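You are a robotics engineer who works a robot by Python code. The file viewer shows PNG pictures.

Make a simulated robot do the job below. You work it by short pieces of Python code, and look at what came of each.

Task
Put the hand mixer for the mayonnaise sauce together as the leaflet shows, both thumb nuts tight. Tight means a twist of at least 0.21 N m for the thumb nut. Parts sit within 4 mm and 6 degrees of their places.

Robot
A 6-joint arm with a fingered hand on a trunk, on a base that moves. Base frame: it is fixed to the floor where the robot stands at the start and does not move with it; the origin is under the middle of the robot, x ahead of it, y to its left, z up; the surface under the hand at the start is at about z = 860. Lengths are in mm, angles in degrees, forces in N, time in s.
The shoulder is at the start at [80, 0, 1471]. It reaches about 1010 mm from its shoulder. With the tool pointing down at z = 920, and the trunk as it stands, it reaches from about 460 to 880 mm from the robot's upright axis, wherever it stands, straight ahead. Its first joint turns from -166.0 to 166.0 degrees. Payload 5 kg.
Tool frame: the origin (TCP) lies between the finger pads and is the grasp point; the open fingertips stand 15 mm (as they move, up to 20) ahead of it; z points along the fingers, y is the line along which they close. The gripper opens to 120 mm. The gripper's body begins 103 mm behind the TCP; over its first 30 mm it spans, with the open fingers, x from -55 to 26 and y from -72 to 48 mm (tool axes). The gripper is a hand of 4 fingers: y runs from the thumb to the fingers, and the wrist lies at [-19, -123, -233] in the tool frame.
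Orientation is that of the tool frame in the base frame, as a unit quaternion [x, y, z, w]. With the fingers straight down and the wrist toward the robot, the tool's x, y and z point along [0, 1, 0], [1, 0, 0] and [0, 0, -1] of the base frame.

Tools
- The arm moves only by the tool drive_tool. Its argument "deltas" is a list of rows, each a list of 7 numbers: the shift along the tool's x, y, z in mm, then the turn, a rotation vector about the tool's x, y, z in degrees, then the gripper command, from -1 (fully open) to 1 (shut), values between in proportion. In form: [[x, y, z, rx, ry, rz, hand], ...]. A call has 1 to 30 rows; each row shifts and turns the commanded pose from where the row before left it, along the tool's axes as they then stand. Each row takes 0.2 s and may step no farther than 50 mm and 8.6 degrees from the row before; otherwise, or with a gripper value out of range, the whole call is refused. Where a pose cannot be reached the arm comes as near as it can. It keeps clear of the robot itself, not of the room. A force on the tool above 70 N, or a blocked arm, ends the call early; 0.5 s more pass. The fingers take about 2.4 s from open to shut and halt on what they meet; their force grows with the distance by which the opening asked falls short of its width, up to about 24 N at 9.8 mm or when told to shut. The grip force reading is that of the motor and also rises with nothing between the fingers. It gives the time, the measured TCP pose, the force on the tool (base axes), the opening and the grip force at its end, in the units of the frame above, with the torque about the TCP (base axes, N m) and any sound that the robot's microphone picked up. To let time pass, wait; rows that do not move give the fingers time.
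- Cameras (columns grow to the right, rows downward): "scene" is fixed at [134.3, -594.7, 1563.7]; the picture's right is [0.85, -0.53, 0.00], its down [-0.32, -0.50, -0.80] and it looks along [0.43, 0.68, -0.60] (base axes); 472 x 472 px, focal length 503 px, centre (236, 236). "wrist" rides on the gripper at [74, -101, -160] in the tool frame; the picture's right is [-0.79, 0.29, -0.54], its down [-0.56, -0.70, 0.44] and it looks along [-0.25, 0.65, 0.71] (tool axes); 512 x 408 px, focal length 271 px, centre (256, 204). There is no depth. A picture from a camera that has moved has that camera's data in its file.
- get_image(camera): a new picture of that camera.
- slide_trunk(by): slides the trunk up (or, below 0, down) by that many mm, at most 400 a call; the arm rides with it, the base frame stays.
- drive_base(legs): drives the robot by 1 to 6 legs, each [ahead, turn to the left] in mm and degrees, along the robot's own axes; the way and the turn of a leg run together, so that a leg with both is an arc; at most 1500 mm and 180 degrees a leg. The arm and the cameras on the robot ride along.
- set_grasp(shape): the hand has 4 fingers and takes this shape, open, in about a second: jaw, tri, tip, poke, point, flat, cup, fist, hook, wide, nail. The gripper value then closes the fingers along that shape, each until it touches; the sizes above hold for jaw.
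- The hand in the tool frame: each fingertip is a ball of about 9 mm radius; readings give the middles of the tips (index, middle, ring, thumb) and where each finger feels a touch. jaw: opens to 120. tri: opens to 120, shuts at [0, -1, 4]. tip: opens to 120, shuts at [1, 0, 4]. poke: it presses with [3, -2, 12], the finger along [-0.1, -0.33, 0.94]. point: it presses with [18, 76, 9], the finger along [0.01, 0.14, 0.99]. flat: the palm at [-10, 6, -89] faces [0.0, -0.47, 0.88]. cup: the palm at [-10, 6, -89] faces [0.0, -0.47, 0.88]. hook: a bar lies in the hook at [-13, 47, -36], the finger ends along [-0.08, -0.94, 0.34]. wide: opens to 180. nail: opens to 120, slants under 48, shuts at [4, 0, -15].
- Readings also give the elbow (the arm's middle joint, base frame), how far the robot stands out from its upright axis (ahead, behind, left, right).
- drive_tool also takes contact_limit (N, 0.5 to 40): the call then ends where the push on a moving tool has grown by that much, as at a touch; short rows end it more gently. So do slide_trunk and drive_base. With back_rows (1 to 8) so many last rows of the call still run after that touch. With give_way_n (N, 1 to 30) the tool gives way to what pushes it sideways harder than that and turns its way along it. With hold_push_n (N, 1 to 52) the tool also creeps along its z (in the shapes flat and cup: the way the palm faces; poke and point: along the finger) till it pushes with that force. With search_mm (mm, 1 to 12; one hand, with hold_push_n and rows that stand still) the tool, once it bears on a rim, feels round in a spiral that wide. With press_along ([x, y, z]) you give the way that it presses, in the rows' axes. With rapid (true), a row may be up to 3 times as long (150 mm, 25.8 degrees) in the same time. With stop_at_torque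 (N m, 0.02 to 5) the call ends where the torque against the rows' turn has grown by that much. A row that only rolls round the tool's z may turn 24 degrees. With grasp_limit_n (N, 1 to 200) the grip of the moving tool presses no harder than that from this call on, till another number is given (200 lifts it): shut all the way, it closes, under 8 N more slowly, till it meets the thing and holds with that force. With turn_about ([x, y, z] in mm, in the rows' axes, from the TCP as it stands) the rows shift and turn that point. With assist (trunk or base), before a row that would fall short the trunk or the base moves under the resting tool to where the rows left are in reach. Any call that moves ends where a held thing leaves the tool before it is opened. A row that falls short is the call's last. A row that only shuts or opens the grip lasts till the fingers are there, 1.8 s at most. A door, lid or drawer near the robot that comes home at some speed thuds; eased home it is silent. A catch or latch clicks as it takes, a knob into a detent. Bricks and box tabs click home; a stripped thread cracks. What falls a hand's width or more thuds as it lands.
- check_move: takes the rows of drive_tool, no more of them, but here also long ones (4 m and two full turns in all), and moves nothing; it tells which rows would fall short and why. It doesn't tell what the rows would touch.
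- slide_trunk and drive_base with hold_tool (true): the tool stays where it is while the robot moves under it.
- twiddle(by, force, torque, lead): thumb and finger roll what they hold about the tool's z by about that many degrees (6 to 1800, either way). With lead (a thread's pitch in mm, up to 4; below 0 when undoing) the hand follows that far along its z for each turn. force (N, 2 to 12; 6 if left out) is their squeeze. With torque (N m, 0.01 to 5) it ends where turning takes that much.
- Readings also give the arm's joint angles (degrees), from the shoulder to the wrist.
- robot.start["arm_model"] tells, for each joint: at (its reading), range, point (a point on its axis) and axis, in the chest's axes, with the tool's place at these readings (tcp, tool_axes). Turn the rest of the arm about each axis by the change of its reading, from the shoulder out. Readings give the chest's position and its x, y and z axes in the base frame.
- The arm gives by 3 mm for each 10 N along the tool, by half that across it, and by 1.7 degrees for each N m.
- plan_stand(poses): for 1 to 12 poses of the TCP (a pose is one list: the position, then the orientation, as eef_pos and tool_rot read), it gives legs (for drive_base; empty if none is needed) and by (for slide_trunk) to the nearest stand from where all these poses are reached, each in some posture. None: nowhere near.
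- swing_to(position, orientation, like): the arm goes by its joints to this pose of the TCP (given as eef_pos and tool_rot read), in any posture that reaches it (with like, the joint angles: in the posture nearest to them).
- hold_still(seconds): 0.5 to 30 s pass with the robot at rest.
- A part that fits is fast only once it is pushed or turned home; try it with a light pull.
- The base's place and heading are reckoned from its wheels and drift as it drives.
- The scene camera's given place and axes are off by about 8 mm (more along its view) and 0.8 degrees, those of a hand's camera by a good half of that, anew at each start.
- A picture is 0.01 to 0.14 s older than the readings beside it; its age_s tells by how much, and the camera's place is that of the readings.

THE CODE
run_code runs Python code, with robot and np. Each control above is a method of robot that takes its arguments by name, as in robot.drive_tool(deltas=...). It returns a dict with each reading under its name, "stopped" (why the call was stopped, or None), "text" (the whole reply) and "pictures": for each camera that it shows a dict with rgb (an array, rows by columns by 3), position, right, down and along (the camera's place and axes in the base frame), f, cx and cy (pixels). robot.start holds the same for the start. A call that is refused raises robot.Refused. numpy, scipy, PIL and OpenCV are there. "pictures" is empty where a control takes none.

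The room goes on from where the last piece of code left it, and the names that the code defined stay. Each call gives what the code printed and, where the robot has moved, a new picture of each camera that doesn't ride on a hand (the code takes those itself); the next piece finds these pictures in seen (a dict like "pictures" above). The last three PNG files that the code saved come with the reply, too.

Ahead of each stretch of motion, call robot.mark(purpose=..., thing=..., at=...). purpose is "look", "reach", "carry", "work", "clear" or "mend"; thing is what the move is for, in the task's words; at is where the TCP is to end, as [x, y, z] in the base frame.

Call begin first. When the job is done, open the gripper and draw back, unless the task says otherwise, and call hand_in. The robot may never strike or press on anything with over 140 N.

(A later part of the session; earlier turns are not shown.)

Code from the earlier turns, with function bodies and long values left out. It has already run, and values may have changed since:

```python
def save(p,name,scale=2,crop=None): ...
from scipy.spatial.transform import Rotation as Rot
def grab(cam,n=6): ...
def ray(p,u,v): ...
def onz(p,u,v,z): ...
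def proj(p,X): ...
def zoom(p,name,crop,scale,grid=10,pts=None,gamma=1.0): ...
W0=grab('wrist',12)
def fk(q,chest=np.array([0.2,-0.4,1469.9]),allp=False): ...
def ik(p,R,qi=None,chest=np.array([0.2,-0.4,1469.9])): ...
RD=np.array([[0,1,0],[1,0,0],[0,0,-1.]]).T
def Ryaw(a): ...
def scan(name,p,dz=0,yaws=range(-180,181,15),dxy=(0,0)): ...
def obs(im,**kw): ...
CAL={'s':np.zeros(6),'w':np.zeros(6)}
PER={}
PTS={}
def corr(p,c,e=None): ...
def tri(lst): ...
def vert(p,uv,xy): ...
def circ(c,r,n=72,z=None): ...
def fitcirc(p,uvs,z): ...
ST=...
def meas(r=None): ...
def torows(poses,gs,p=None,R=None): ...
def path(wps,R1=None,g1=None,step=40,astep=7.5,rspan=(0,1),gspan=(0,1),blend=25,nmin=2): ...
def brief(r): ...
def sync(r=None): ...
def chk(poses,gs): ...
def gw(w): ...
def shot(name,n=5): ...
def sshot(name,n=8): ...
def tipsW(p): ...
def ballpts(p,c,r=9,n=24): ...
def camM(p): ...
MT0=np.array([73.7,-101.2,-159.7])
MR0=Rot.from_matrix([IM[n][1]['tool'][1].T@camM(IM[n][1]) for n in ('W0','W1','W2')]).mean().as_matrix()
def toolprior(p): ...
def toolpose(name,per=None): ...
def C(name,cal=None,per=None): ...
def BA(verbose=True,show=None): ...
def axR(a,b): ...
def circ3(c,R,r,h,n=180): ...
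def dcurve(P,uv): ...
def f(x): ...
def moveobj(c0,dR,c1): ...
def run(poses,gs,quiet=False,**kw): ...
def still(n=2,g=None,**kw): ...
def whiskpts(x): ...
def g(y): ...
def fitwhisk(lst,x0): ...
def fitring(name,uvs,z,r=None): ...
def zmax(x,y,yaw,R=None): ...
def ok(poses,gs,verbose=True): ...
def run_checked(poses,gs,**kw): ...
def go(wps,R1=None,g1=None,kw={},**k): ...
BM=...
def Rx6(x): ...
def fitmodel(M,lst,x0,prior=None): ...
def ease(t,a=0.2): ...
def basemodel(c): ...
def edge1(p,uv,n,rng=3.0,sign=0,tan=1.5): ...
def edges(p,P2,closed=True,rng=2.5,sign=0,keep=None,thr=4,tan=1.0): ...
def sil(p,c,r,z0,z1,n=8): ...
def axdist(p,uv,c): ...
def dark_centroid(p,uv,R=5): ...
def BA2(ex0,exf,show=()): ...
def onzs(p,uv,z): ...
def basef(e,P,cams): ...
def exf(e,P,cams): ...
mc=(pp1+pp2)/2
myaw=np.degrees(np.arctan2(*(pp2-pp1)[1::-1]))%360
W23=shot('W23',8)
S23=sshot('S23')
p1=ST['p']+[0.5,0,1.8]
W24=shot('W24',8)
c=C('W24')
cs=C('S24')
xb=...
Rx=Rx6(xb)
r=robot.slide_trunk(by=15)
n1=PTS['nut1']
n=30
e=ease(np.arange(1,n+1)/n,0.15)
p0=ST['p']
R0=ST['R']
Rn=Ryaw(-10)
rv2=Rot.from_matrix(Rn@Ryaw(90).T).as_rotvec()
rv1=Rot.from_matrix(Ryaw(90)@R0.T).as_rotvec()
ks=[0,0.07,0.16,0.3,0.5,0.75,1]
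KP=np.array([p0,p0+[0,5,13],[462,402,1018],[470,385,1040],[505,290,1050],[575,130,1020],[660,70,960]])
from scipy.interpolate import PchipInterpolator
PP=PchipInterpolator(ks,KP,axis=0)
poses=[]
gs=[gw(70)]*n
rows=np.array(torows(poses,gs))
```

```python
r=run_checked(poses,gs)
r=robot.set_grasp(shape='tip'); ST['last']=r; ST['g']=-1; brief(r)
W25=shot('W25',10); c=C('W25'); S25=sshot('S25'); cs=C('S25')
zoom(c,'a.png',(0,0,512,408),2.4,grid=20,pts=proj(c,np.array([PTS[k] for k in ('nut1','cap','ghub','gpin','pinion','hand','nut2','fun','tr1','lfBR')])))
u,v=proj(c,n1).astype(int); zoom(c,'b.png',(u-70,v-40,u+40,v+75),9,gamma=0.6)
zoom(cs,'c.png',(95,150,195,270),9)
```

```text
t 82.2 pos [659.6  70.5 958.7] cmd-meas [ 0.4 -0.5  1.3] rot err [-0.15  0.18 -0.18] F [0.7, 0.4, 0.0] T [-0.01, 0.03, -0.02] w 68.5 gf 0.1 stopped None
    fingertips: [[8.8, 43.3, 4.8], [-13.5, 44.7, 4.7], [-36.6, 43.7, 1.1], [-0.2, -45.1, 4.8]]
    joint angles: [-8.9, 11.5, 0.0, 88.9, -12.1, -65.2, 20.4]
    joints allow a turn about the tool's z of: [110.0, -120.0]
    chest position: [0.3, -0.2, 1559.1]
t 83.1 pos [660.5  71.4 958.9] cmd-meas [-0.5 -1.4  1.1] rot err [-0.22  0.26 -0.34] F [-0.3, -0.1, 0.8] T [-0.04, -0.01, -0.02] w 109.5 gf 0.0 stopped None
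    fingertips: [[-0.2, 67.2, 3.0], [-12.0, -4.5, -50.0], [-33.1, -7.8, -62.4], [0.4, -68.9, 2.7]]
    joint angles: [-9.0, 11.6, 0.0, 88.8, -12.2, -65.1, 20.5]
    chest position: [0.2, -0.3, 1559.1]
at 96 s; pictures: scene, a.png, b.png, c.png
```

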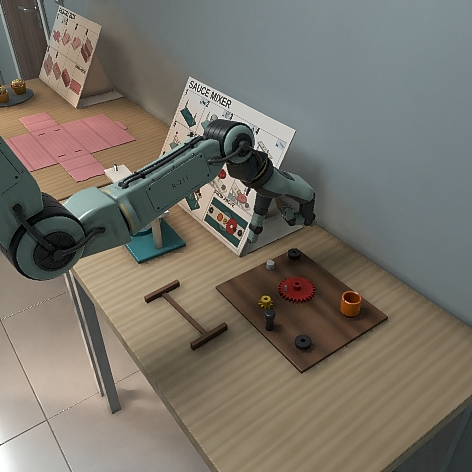

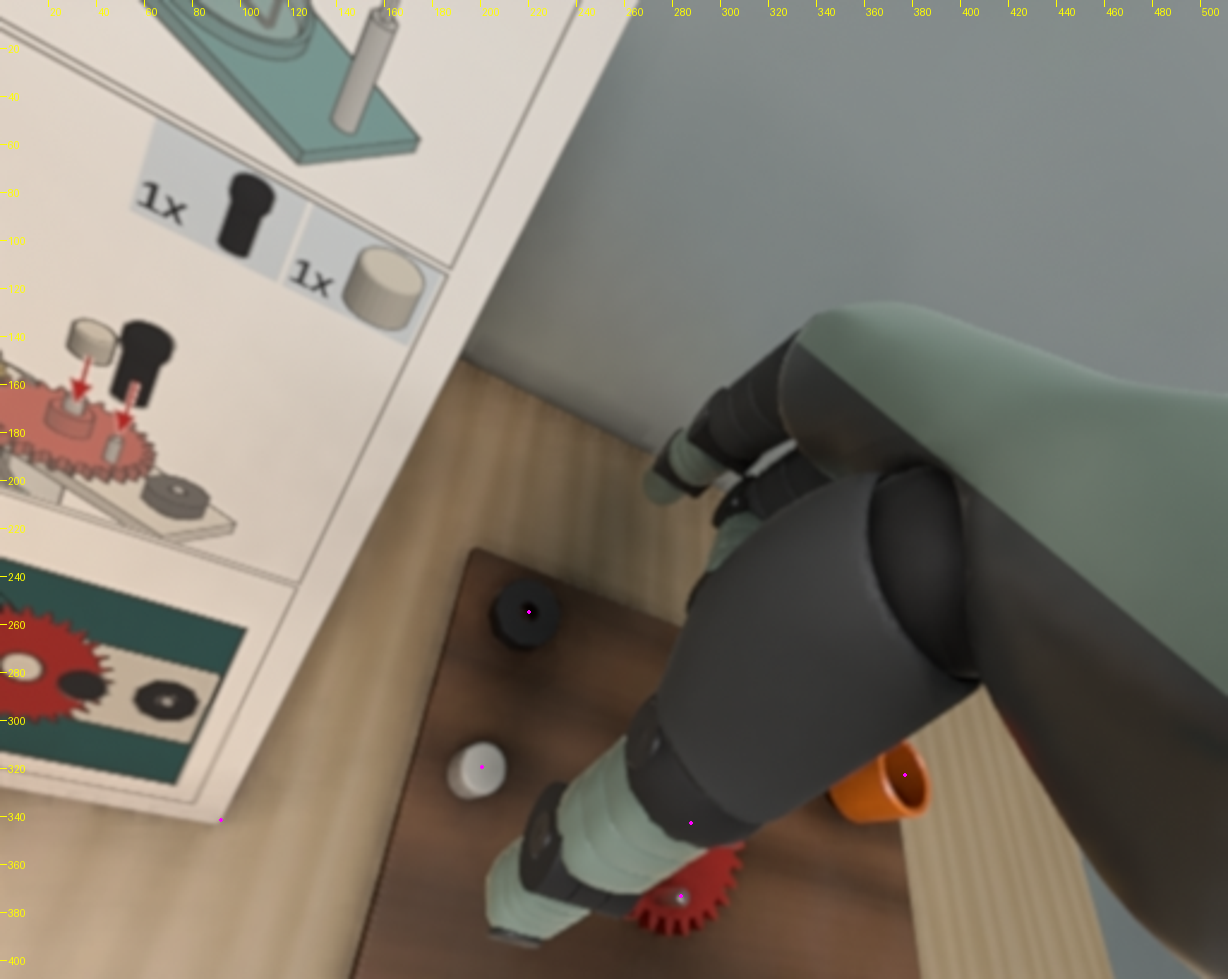

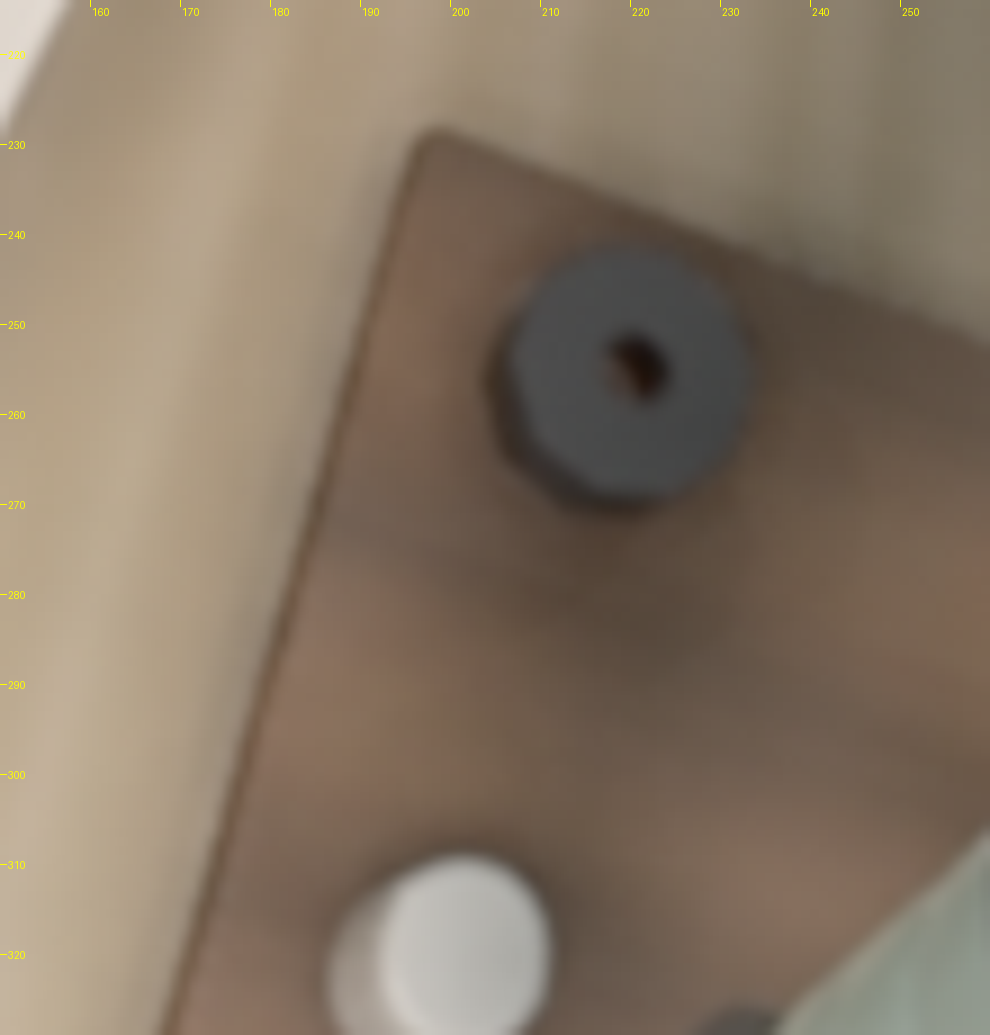

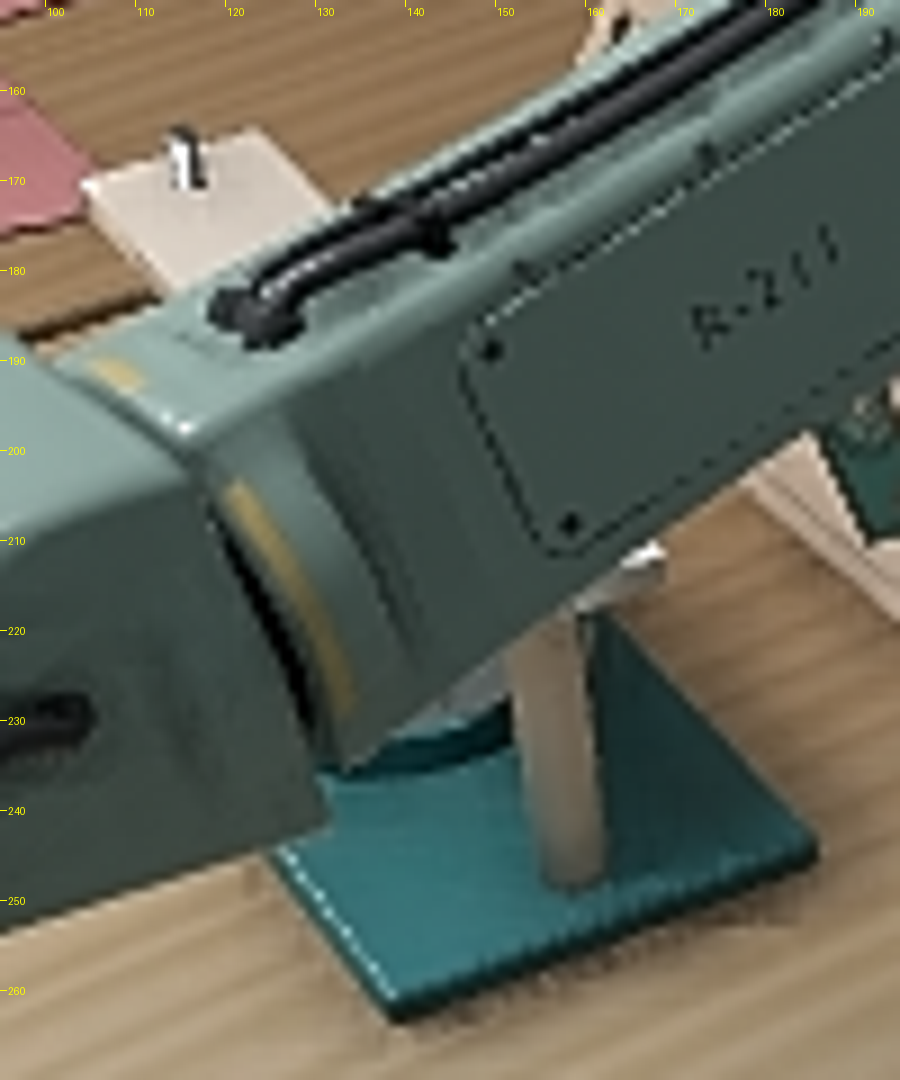

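```python
obs('W25',nut1=(220.6,255.1),cap=(201.6,319.8),gpin=(284,373.5,0.5),fun=(377,323.3,0.6),lfBR=(92.3,342.5,0.8))
r=BA(show=['nut1','cap','gpin','fun']); n1=PTS['nut1']
c=C('W25'); E=edges(c,proj(c,circ(n1,14,40)),rng=2,thr=1,keep=lambda q:q[0]>214 and q[1]<262); print(fitcirc(c,E,n1[2]))
off=ST['p']-toolpose('W25')[0]; print('cmd-true',off)
tgt=np.r_[n1[:2],n1[2]-4.2+4.4]-ST['R']@np.array([0.3,-1.0,0])+off*[0.5,0.5,1]
r=go([tgt+[-3,0,30],tgt],g1=gw(44),step=22,blend=20,gspan=(0,0.6))
W26=shot('W26',6); c=C('W26'); print(toolpose('W26')[0])
zoom(c,'a.png',(200,200,320,330),8,gamma=0.6,pts=np.r_[proj(c,circ(n1,14,40)),proj(c,circ(n1,14,40,z=n1[2]-8.5))])
```

```text
cal s [ 0.47 -5.14 -3.19 -0.01 -0.47  1.26] w [ 0.56 -2.51  4.18 -0.11 -0.39  0.07] sd w [0.44 0.42 0.47 0.08 0.08 0.07]
cap [631.9  74.1 881.2] [0.5 0.4 0.8]
fun [ 677.1 -122.3  909.1] [0.7 0.7 0.9]
gpin [607.6 -11.4 889.6] [0.5 0.5 0.8]
nut1 [694.1  72.  882.5] [0.7 0.5 0.8]
rms 0.42 big []
tobs [ 0.4  0.8 -0.6 -0.1 -0.4  0.7 -0.1 -0.3  0.2 -0.1 -0.2 -0.3  0.1 -0.8]
(array([694.18355616,  72.32250369]), np.float64(14.671096260232229))
cmd-true [-0.63697558 -1.29936928  0.8287609 ]
t 99.8 pos [696.1  71.6 884.2] cmd-meas [-1.3 -0.7 -0.7] rot err [-0.22  0.26 -0.34] F [0.0, -0.7, 0.6] T [-0.03, -0.02, 0.01] w 46.8 gf 0.4 stopped None
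    fingertips: [[0.2, 31.3, 5.2], [-11.3, -4.2, -55.0], [-33.0, -8.0, -65.1], [-0.4, -33.0, 4.2]]
    joint angles: [-8.4, 17.6, 0.0, 67.6, -14.0, -50.2, 23.8]
    joints allow a turn about the tool's z of: [70.0, -80.0]
    chest position: [0.2, -0.3, 1559.1]
[695.28000554  71.23539377 884.02687253]
at 100 s; pictures: scene, a.png
```

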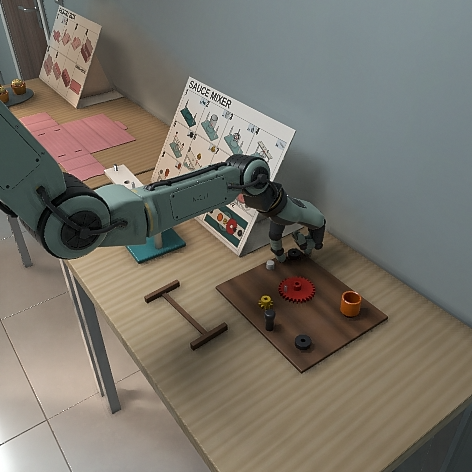

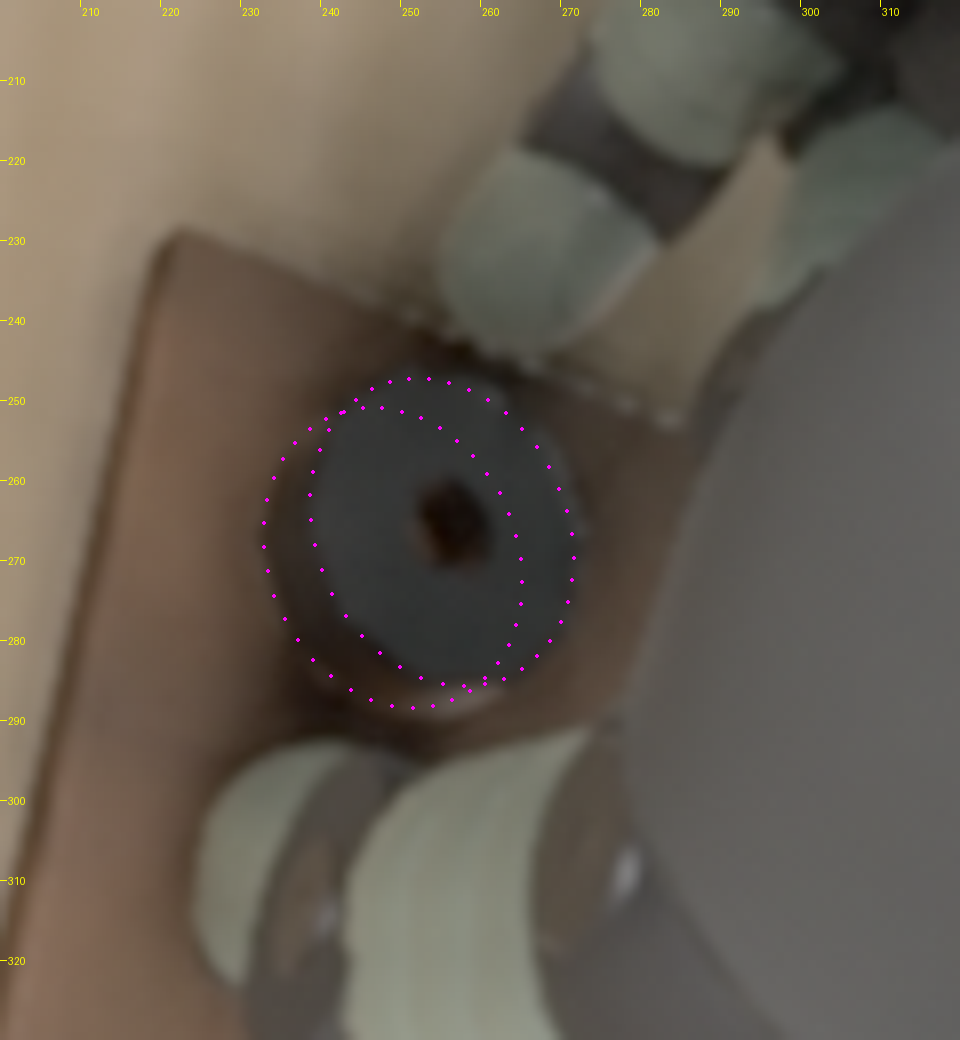

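```python
r=still(1,1.0,grasp_limit_n=12)
W27=shot('W27',6); c=C('W27')
zoom(c,'a.png',(200,200,320,330),8,gamma=0.6)
pp1=(PTS['p1top']+PTS['p1sh'])/2; pp2=(PTS['p2top']+PTS['p2sh'])/2; print(pp1,pp2,PTS['p1top'])
```

```text
t 101.3 pos [696.   71.6 884.1] cmd-meas [-1.2 -0.7 -0.6] rot err [-0.22  0.26 -0.34] F [0.6, 0.4, -0.4] T [-0.01, 0.01, 0.01] w 25.6 gf 12.5 stopped None
    mean force: [0.02, -0.13, -0.13]
    fingertips: [[1.0, 21.3, 3.8], [-10.8, -4.5, -58.5], [-32.4, -7.9, -68.5], [0.0, -20.8, 3.4]]
    touch: [[1.4, 14.0, 4.0], -, -, [0.6, -13.3, 2.8]]
    joint angles: [-8.4, 17.6, 0.0, 67.6, -14.0, -50.2, 23.8]
    joints allow a turn about the tool's z of: [70.0, -80.0]
    chest position: [0.4, -0.3, 1559.1]
[461.97816217 487.24426288 973.60425474] [460.40106633 267.63346092 973.68797308] [462.03423266 487.30114698 985.20993899]
at 101 s; pictures: scene, a.png
```

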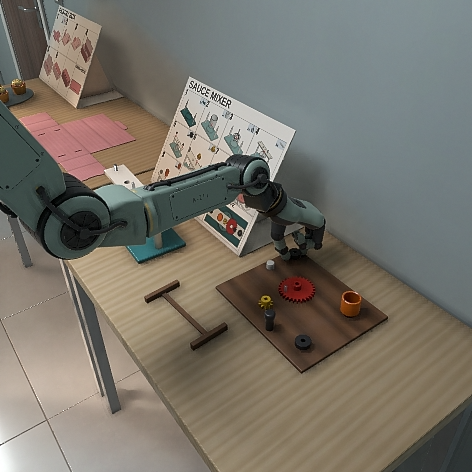

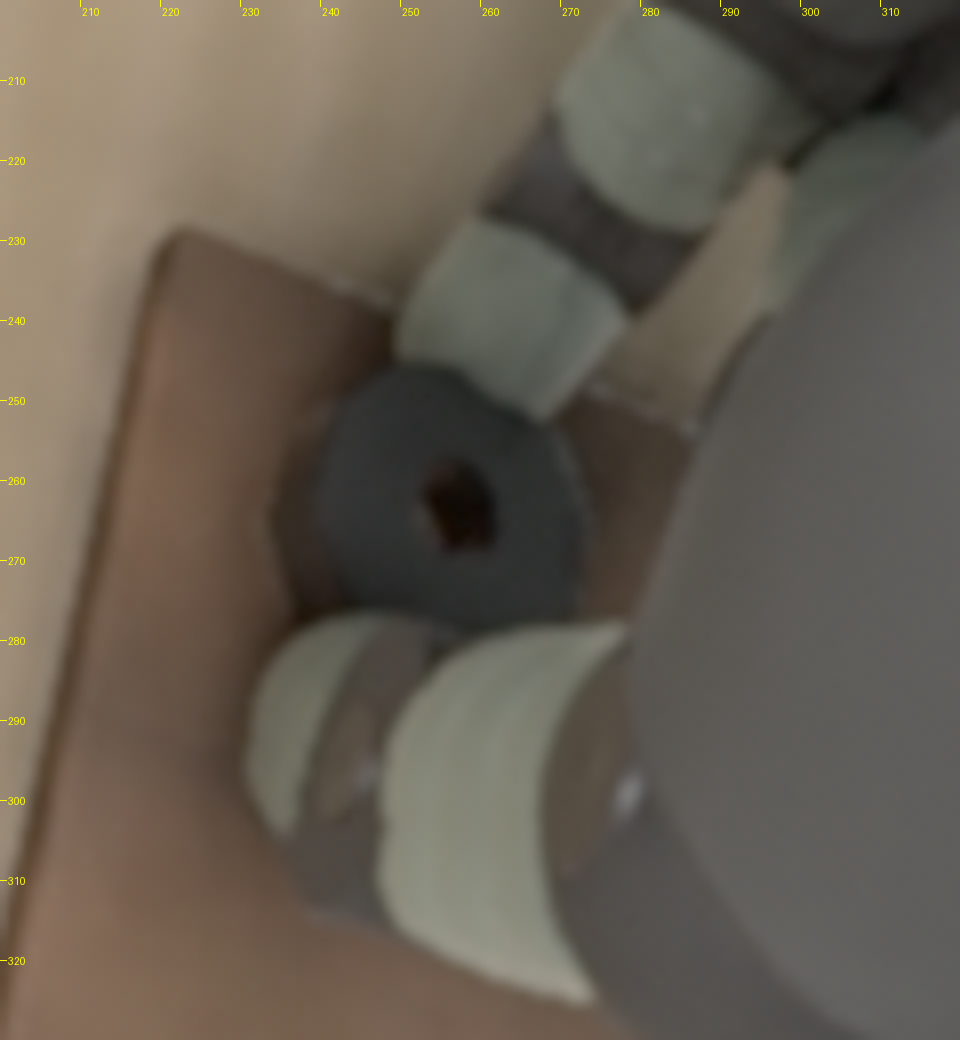

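```python
def toolcam():
    c=CAL['w']; M=MR0@Rot.from_rotvec(np.radians(c[3:])).as_matrix()
    return dict(position=MT0+MR0@c[:3],right=M[:,0],down=M[:,1],along=M[:,2],f=W0['f'],cx=W0['cx'],cy=W0['cy'])
print([onz(toolcam(),257.3,263,z).round(2) for z in (-0.5,0.5,1.5)])
robot.mark(purpose='carry',thing='thumb nut',at=[462,487,1003])
Rn=Ryaw(15)
r=go([ST['p']+[0,0,45],(555,160,1040),(475,420,1040),(461.5,486.5,1035),(461.5,486.5,1016)],Rn,blend=50,rspan=(0.1,0.9))
W28=shot('W28',10); c=C('W28'); S28=sshot('S28',12); cs=C('S28')
zoom(c,'a.png',(0,0,512,408),2.4,grid=20,pts=proj(c,np.array([PTS[k] for k in ('p1top','p2top','wt2','lfBL','bc2','pinkA')])))
zoom(c,'b.png',(195,215,295,315),10,gamma=0.7,pts=[proj(c,PTS['p1top'])])
zoom(cs,'c.png',(90,130,145,185),18,gamma=0.7)
```

```text
[array([ 1.11,  0.21, -0.5 ]), array([0.65, 0.82, 0.5 ]), array([0.19, 1.44, 1.5 ])]
t 105.7 pos [ 461.   488.8 1015.1] cmd-meas [ 0.5 -2.3  0.9] rot err [-0.18  0.14 -0.11] F [-0.1, 0.3, -0.1] T [0.01, 0.03, 0.0] w 24.9 gf 11.8 stopped None
    fingertips: [[1.1, 19.9, 4.7], [-10.7, -3.3, -69.0], [-33.2, -5.3, -77.8], [0.0, -20.8, 3.4]]
    touch: [[0.8, 14.9, 4.6], -, -, [1.3, -13.3, 2.9]]
    joint angles: [-58.5, 19.9, 0.0, 86.5, -25.1, -78.6, 42.4]
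    joints allow a turn about the tool's z of: [80.0, -140.0]
    chest position: [0.4, 0.0, 1559.1]
at 106 s; pictures: scene, a.png, b.png, c.png
```

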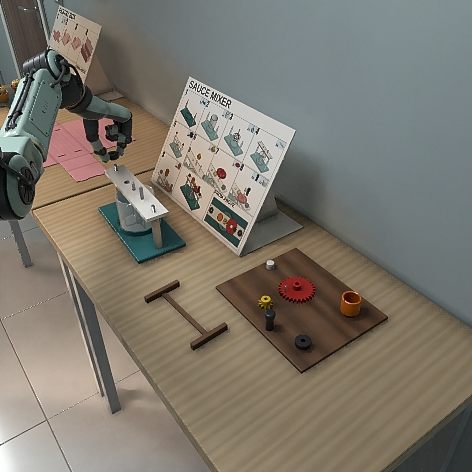

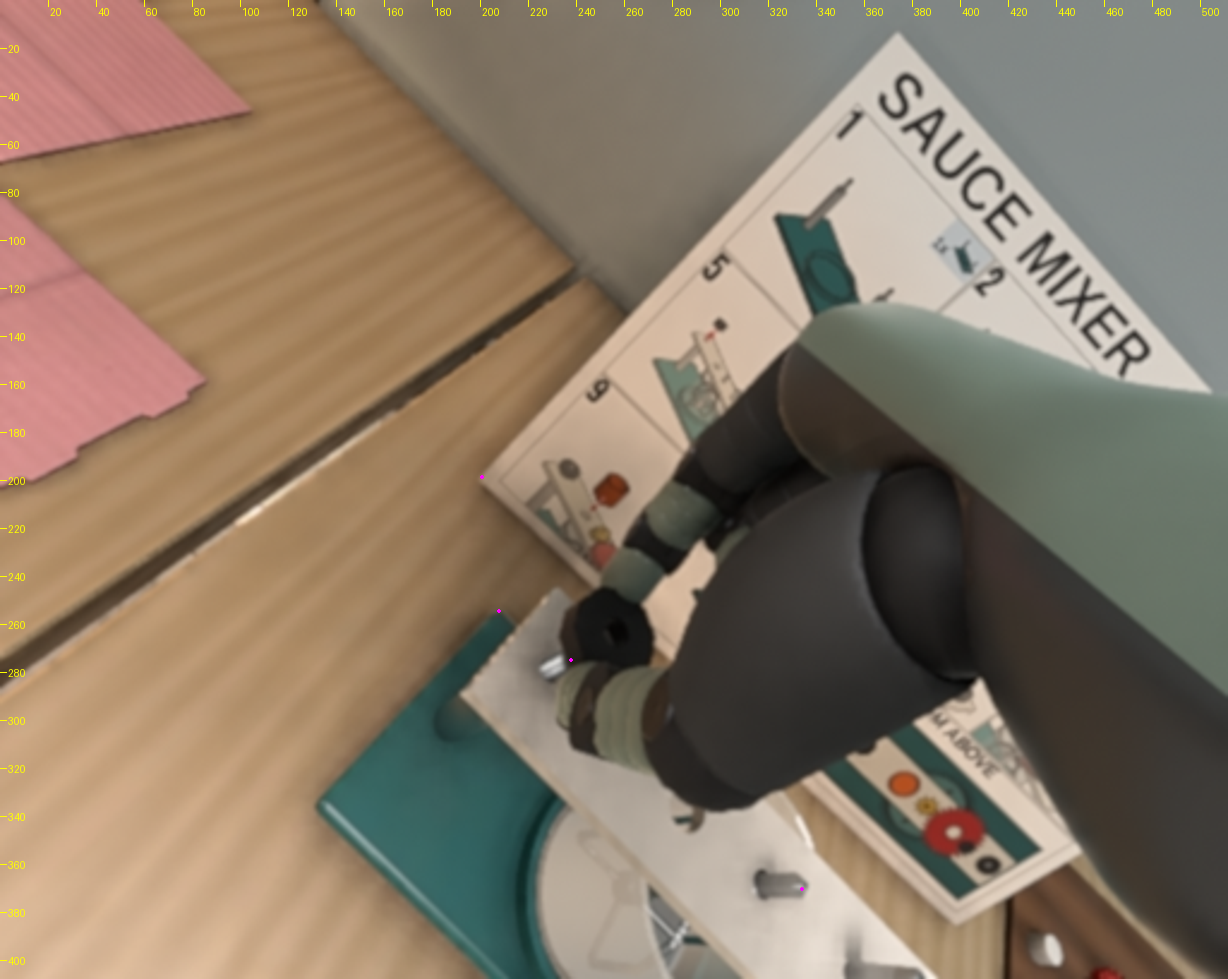

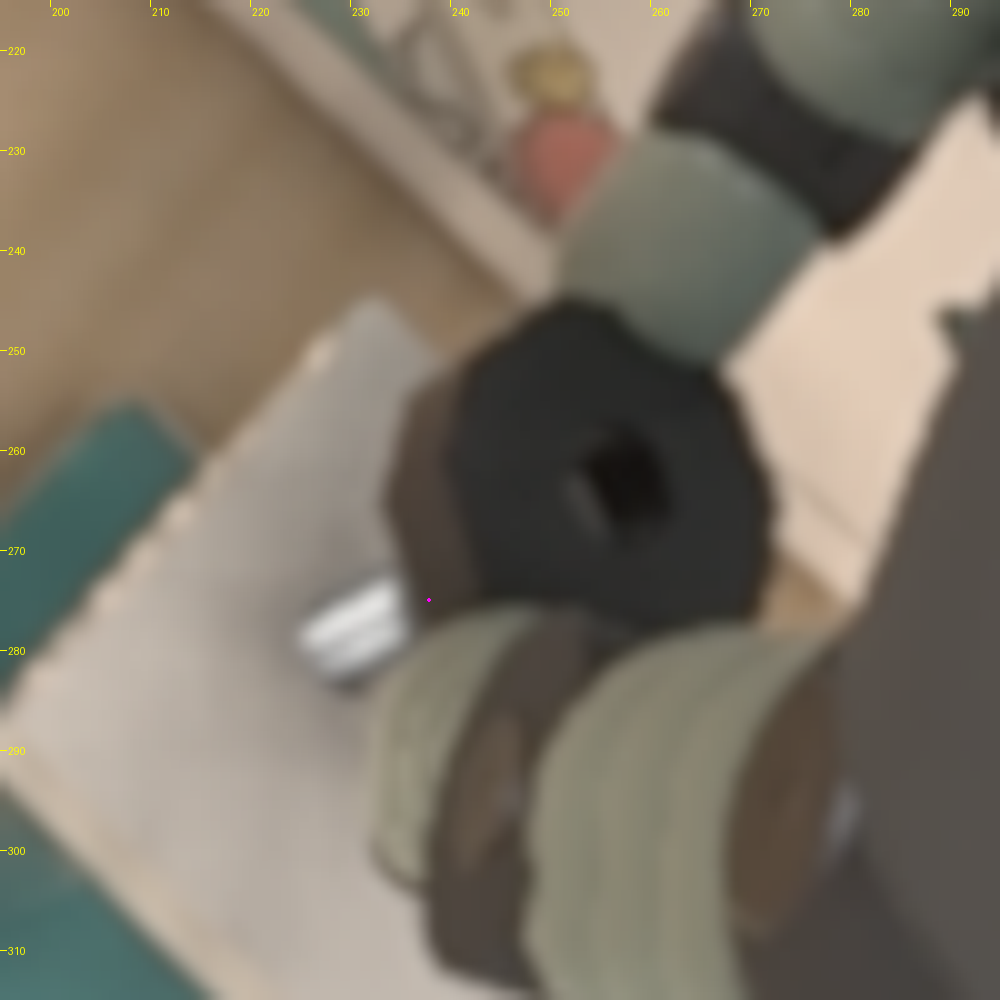

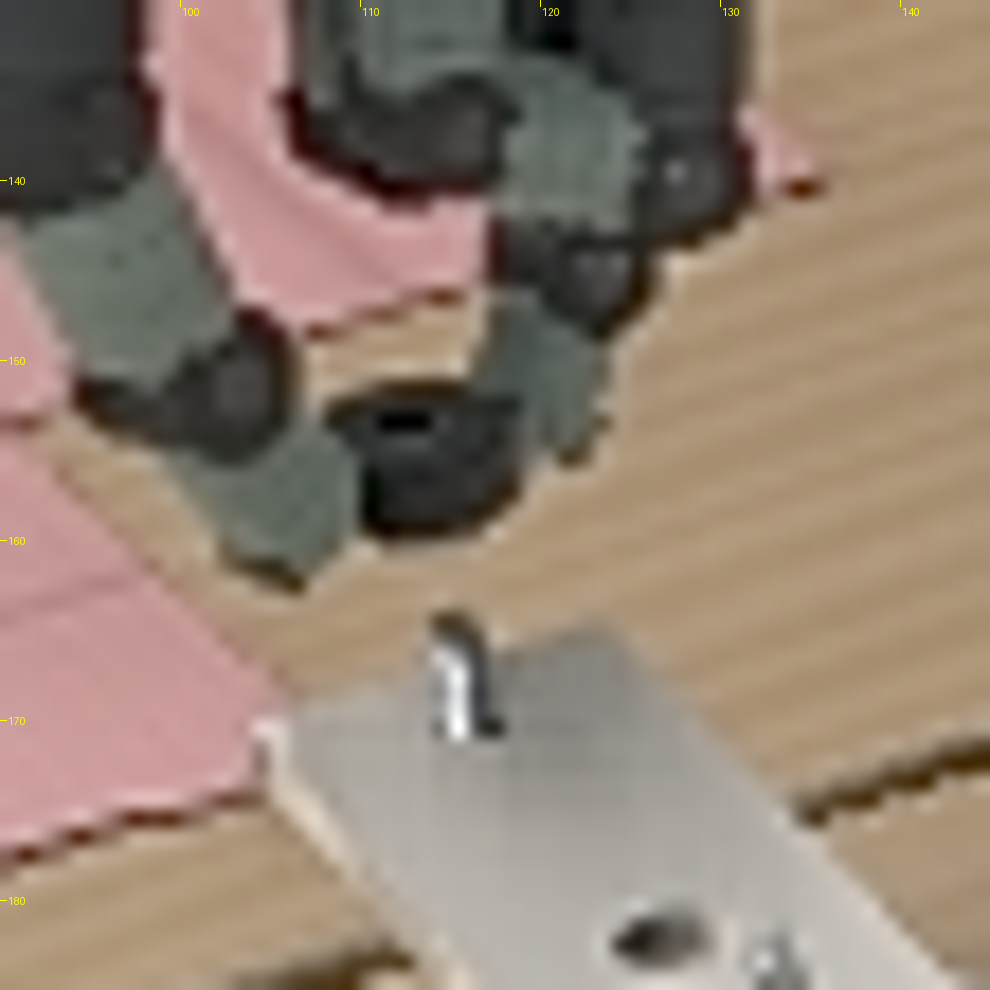

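```python
zoom(c,'a.png',(300,345,460,408),7,pts=proj(c,np.array([PTS[k] for k in ('wt2','cap','lfBR')])))
obs('W28',lfBL=(200.3,199,0.7),lfTL=(374.3,13.3,0.7),bc2=(208.5,254.3,0.9),cap=(438.3,395.7,0.7),lfBR=(398.5,385.5,0.9),pinkC=(86.5,158.5,0.6),pinkD=(105.3,46.3,0.6),wt2=(333.5,369.3,0.9))
obs('W19',pinkC=(219.6,83.5,0.6),pinkD=(272.8,71,0.6))
obs('S0',pinkC=(108.7,171.4,0.5)); obs('S28',pinkD=(135.8,140,0.5))
r=BA(show=['p1top','p1sh','wt2']); print(PER['W28'].round(2))
c=C('W28'); cs=C('S28'); tp,tR=toolpose('W28')
h=tri([(c,(256.9,263.2)),(cs,(112.4,153.3))]); print('hole tri',h.round(2),tR.T@(h-tp))
for z in (0,0.5,1): print(z,(tp+tR@onz(toolcam(),256.9,263.2,z)).round(2))
print('stud base pred',proj(c,np.r_[PTS['p1top'][:2],970]), proj(c,np.r_[PTS['p1top'][:2],980]))
zoom(c,'b.png',(215,255,265,300),20,gamma=0.7,pts=np.vstack([proj(c,circ(PTS['p1top'],4,16,z=z)) for z in (970,985)]))
```

```text
cal s [ 0.08 -5.01 -3.27 -0.   -0.44  1.27] w [ 0.53 -2.5   4.13 -0.11 -0.38  0.07] sd w [0.43 0.41 0.46 0.08 0.08 0.06]
p1sh [462.  487.2 962. ] [0.4 0.4 0.7]
p1top [462.1 487.3 985.2] [0.4 0.4 0.6]
wt2 [461.5 375.8 988.5] [0.5 0.5 0.6]
rms 0.43 big []
tobs [ 0.4  0.8 -0.7 -0.2 -0.4  0.6 -0.  -0.3  0.2 -0.1 -0.2 -0.3  0.1 -0.8]
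[-0.22 -0.08  0.38 -0.03 -0.05 -0.01]
hole tri [ 461.3   488.68 1016.33] [ 1.11715645  0.23653666 -0.08376861]
0 [ 461.25  488.66 1016.25]
0.5 [ 461.61  488.52 1015.75]
1 [ 461.96  488.38 1015.25]
stud base pred [228.85414443 279.45227157] [234.55669324 276.4505401 ]
at 106 s; pictures: a.png, b.png
```

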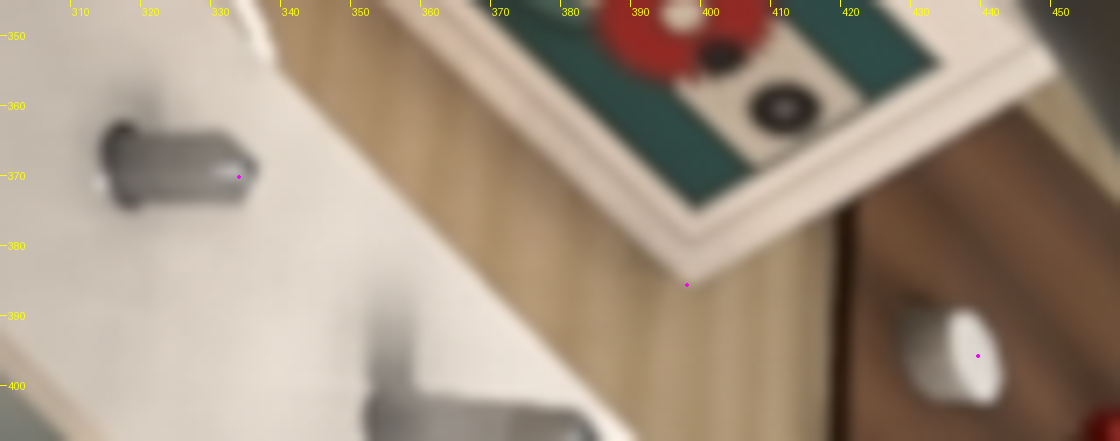

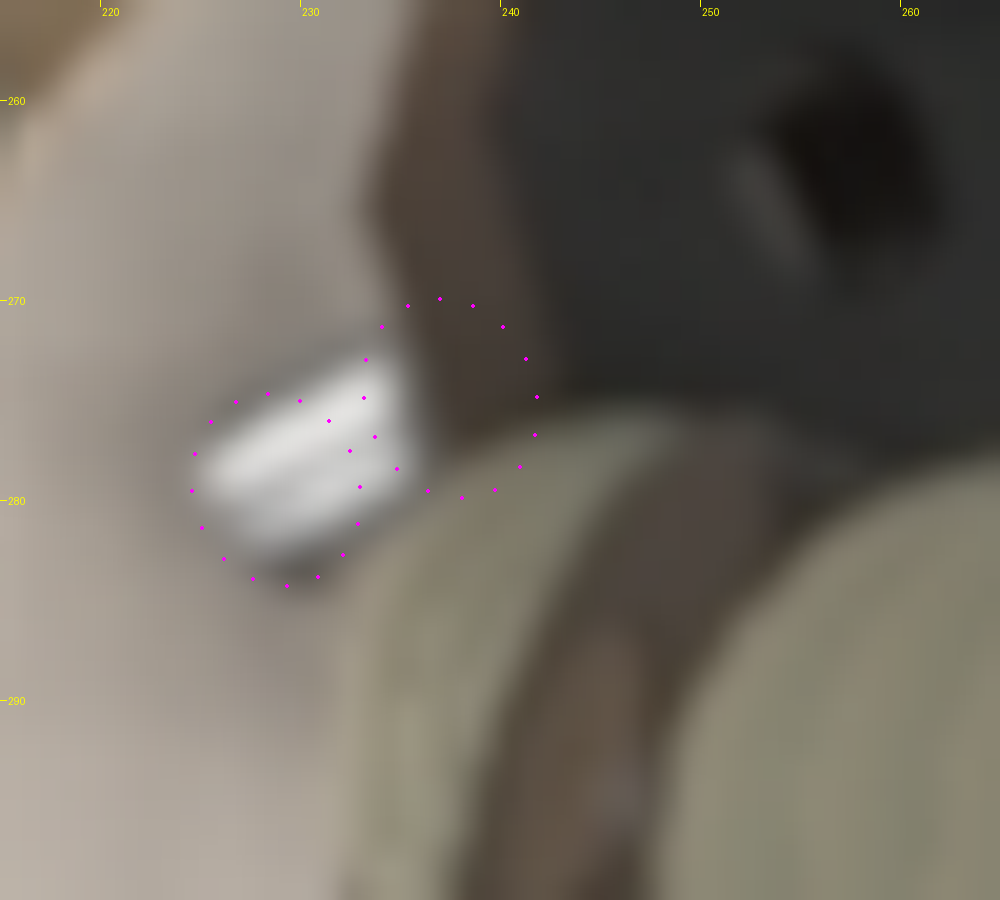

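```python
p0=ST['p']+[0.65,-1.35,0]
poses=[(p0-[0,0,d],ST['R']) for d in (5,9,11,13,14.5,16,17.5,19,20.5,22,23.5,25,26.5,28,30,32,34)]
r=run_checked(poses,[1.0]*len(poses),contact_limit=2.5)
W29=shot('W29',8); c=C('W29'); S29=sshot('S29',10); cs=C('S29'); print(toolpose('W29')[0])
zoom(c,'b.png',(195,215,295,315),10,gamma=0.6,pts=[proj(c,PTS['p1top'])])
zoom(cs,'c.png',(90,130,145,185),18,gamma=0.7)
```

```text
t 108.8 pos [462.9 487.1 991.1] cmd-meas [-0.8 -2.   0. ] rot err [-0.18  0.14 -0.11] F [-0.1, 0.6, -0.5] T [-0.03, -0.05, -0.02] w 24.9 gf 11.6 stopped stopped in row 13: the force on the tool changed by as much as was asked; the commanded pose now lies on the row's line, as far along as the tool got
    fingertips: [[0.7, 20.7, 4.0], [-10.7, -3.3, -69.0], [-33.2, -5.3, -77.8], [0.6, -21.6, 3.9]]
    touch: [[0.9, 15.5, 4.5], -, -, [0.9, -13.4, 3.1]]
    joint angles: [-58.4, 19.2, 0.0, 83.4, -25.4, -75.0, 44.0]
    joints allow a turn about the tool's z of: [80.0, -130.0]
    chest position: [0.3, 0.2, 1559.1]
    stopped in row 13: the force on the tool changed by as much as was asked; the commanded pose now lies on the row's line, as far along as the tool got
[462.2911474  485.87634461 991.24371733]
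at 109 s; pictures: scene, b.png, c.png
```

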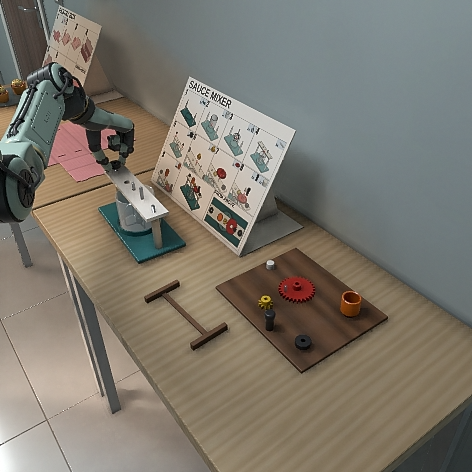

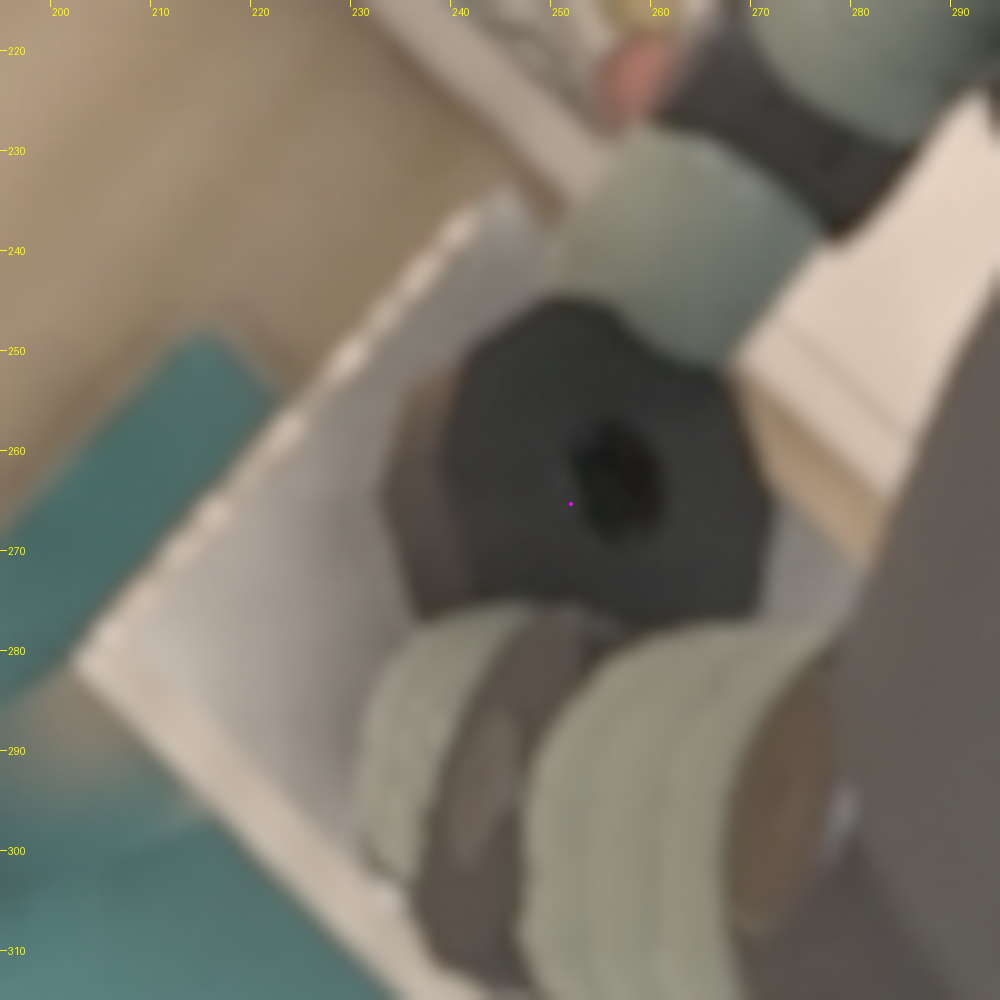

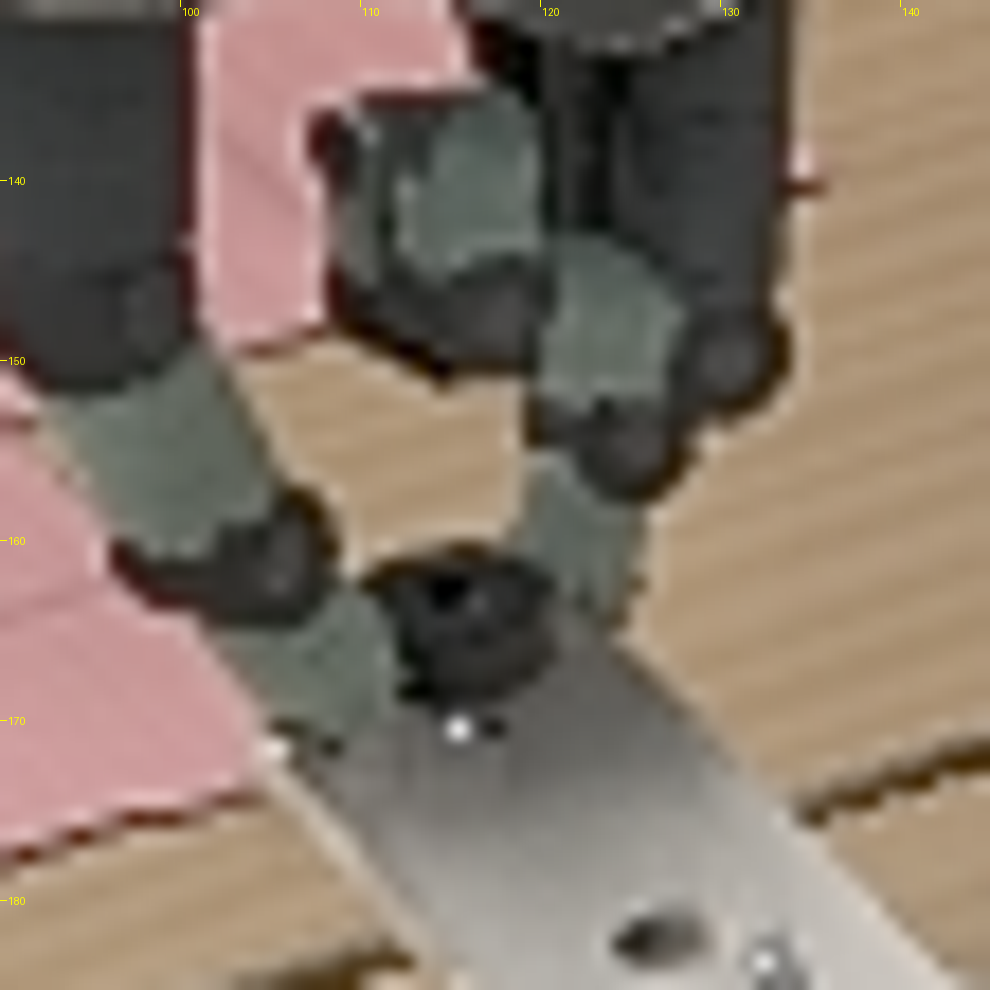

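```python
zoom(C('S29'),'a.png',(275,238,315,270),25,gamma=0.6)
cs=C('S0'); n2=PTS['nut2']
zoom(cs,'b.png',(285,325,325,357),25,gamma=0.5,pts=np.vstack([proj(cs,circ(n2,14.5,30)),proj(cs,circ(n2,14.5,30,z=n2[2]-9)),proj(cs,circ(n2,7,20,z=866))]))
cw=C('W14'); zoom(cw,'c.png',(360,297,400,335),22,gamma=0.5,pts=np.vstack([proj(cw,circ(n2,14.5,30)),proj(cw,circ(n2,14.5,30,z=n2[2]-9)),proj(cw,circ(n2,7,20,z=866))]))
```

```text
at 109 s; pictures: a.png, b.png, c.png
```

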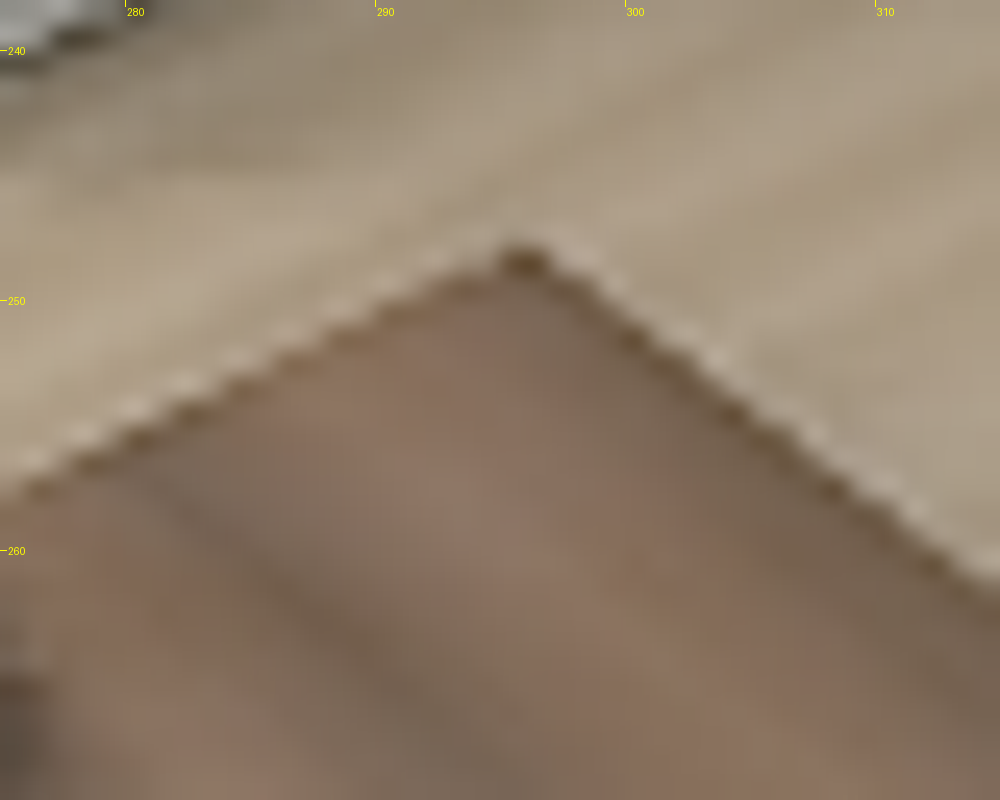

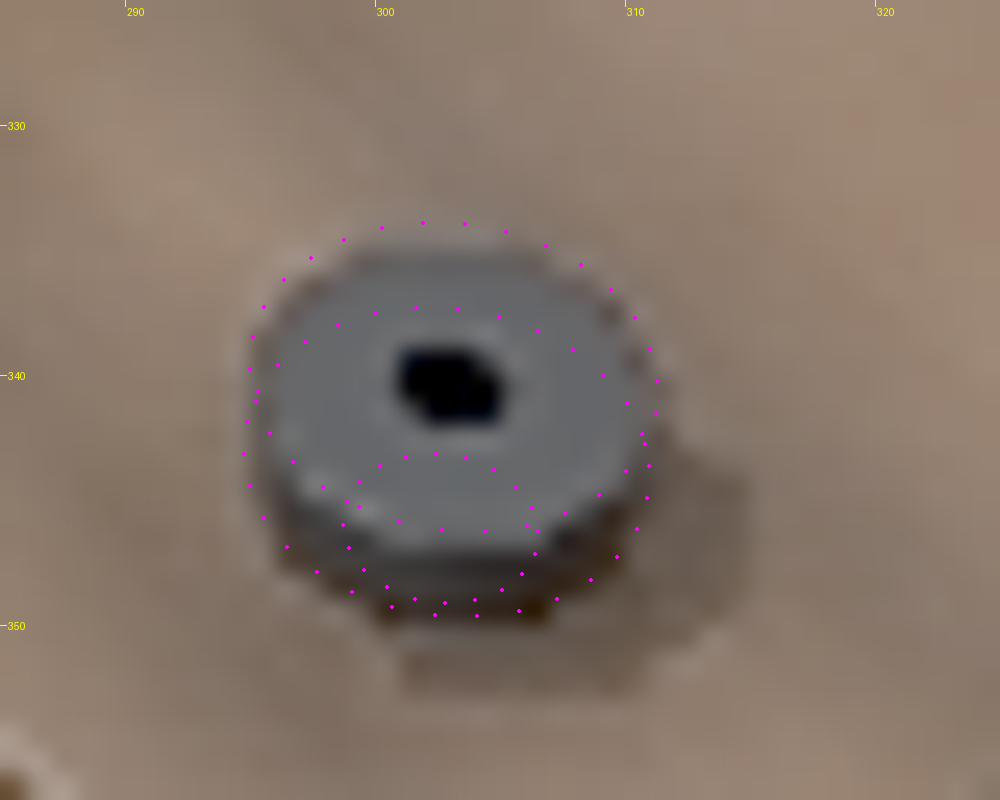

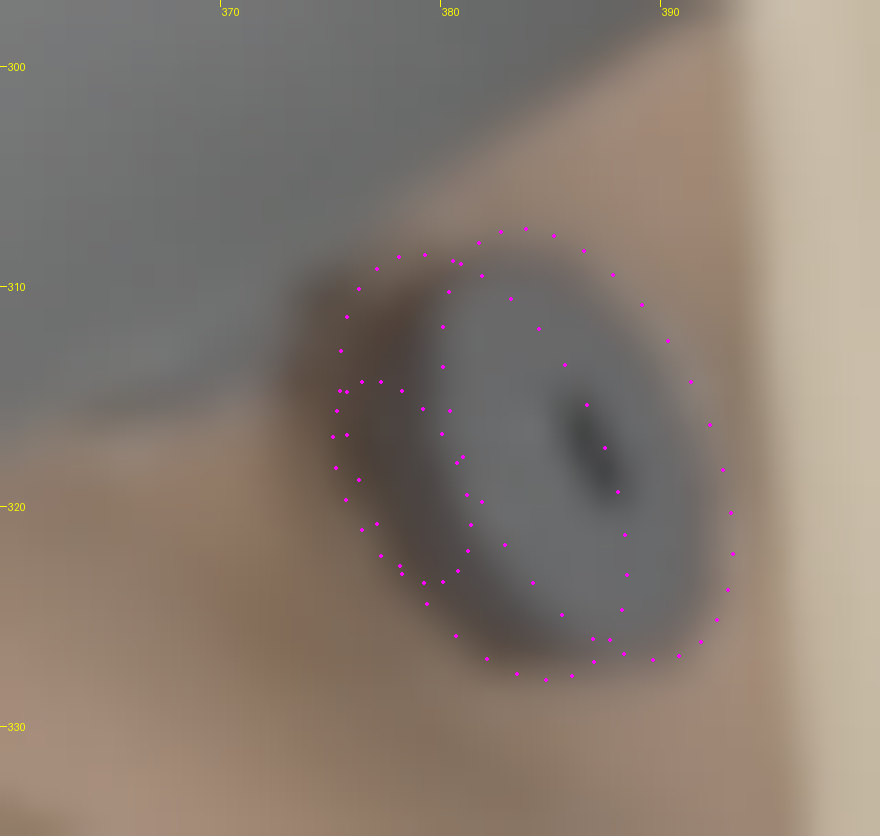

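```python
robot.mark(purpose='work',thing='thumb nut',at=[462,486,986])
r=robot.twiddle(by=720,force=6,torque=0.12,lead=1.5); ST['last']=r; sync(); brief(r)
W30=shot('W30',8); W30['usecmd']=False; c=C('W30'); S30=sshot('S30',10); cs=C('S30'); print(toolpose('W30')[0])
zoom(c,'b.png',(195,215,295,315),10,gamma=0.6,pts=[proj(c,PTS['p1top'])])
zoom(cs,'c.png',(90,130,145,185),18,gamma=0.7)
```

```text
t 144.8 pos [461.7 485.9 987.3] cmd-meas [0. 0. 0.] rot err [0. 0. 0.] F [0.0, 0.9, 0.2] T [0.03, 0.0, 0.02] w 26.8 gf 0.2 stopped None
    fingertips: [[8.0, 23.3, 5.5], [-10.9, -4.0, -60.8], [-32.6, -6.2, -70.0], [-6.6, -22.9, 3.6]]
    joint angles: [-58.3, 19.1, 0.0, 83.0, -25.5, -74.7, 44.1]
    chest position: [0.2, -0.1, 1559.1]
    fingers rolled: 720.0
    strokes: 18
[462.28786616 486.02390053 988.3760176 ]
at 145 s; pictures: scene, b.png, c.png
```

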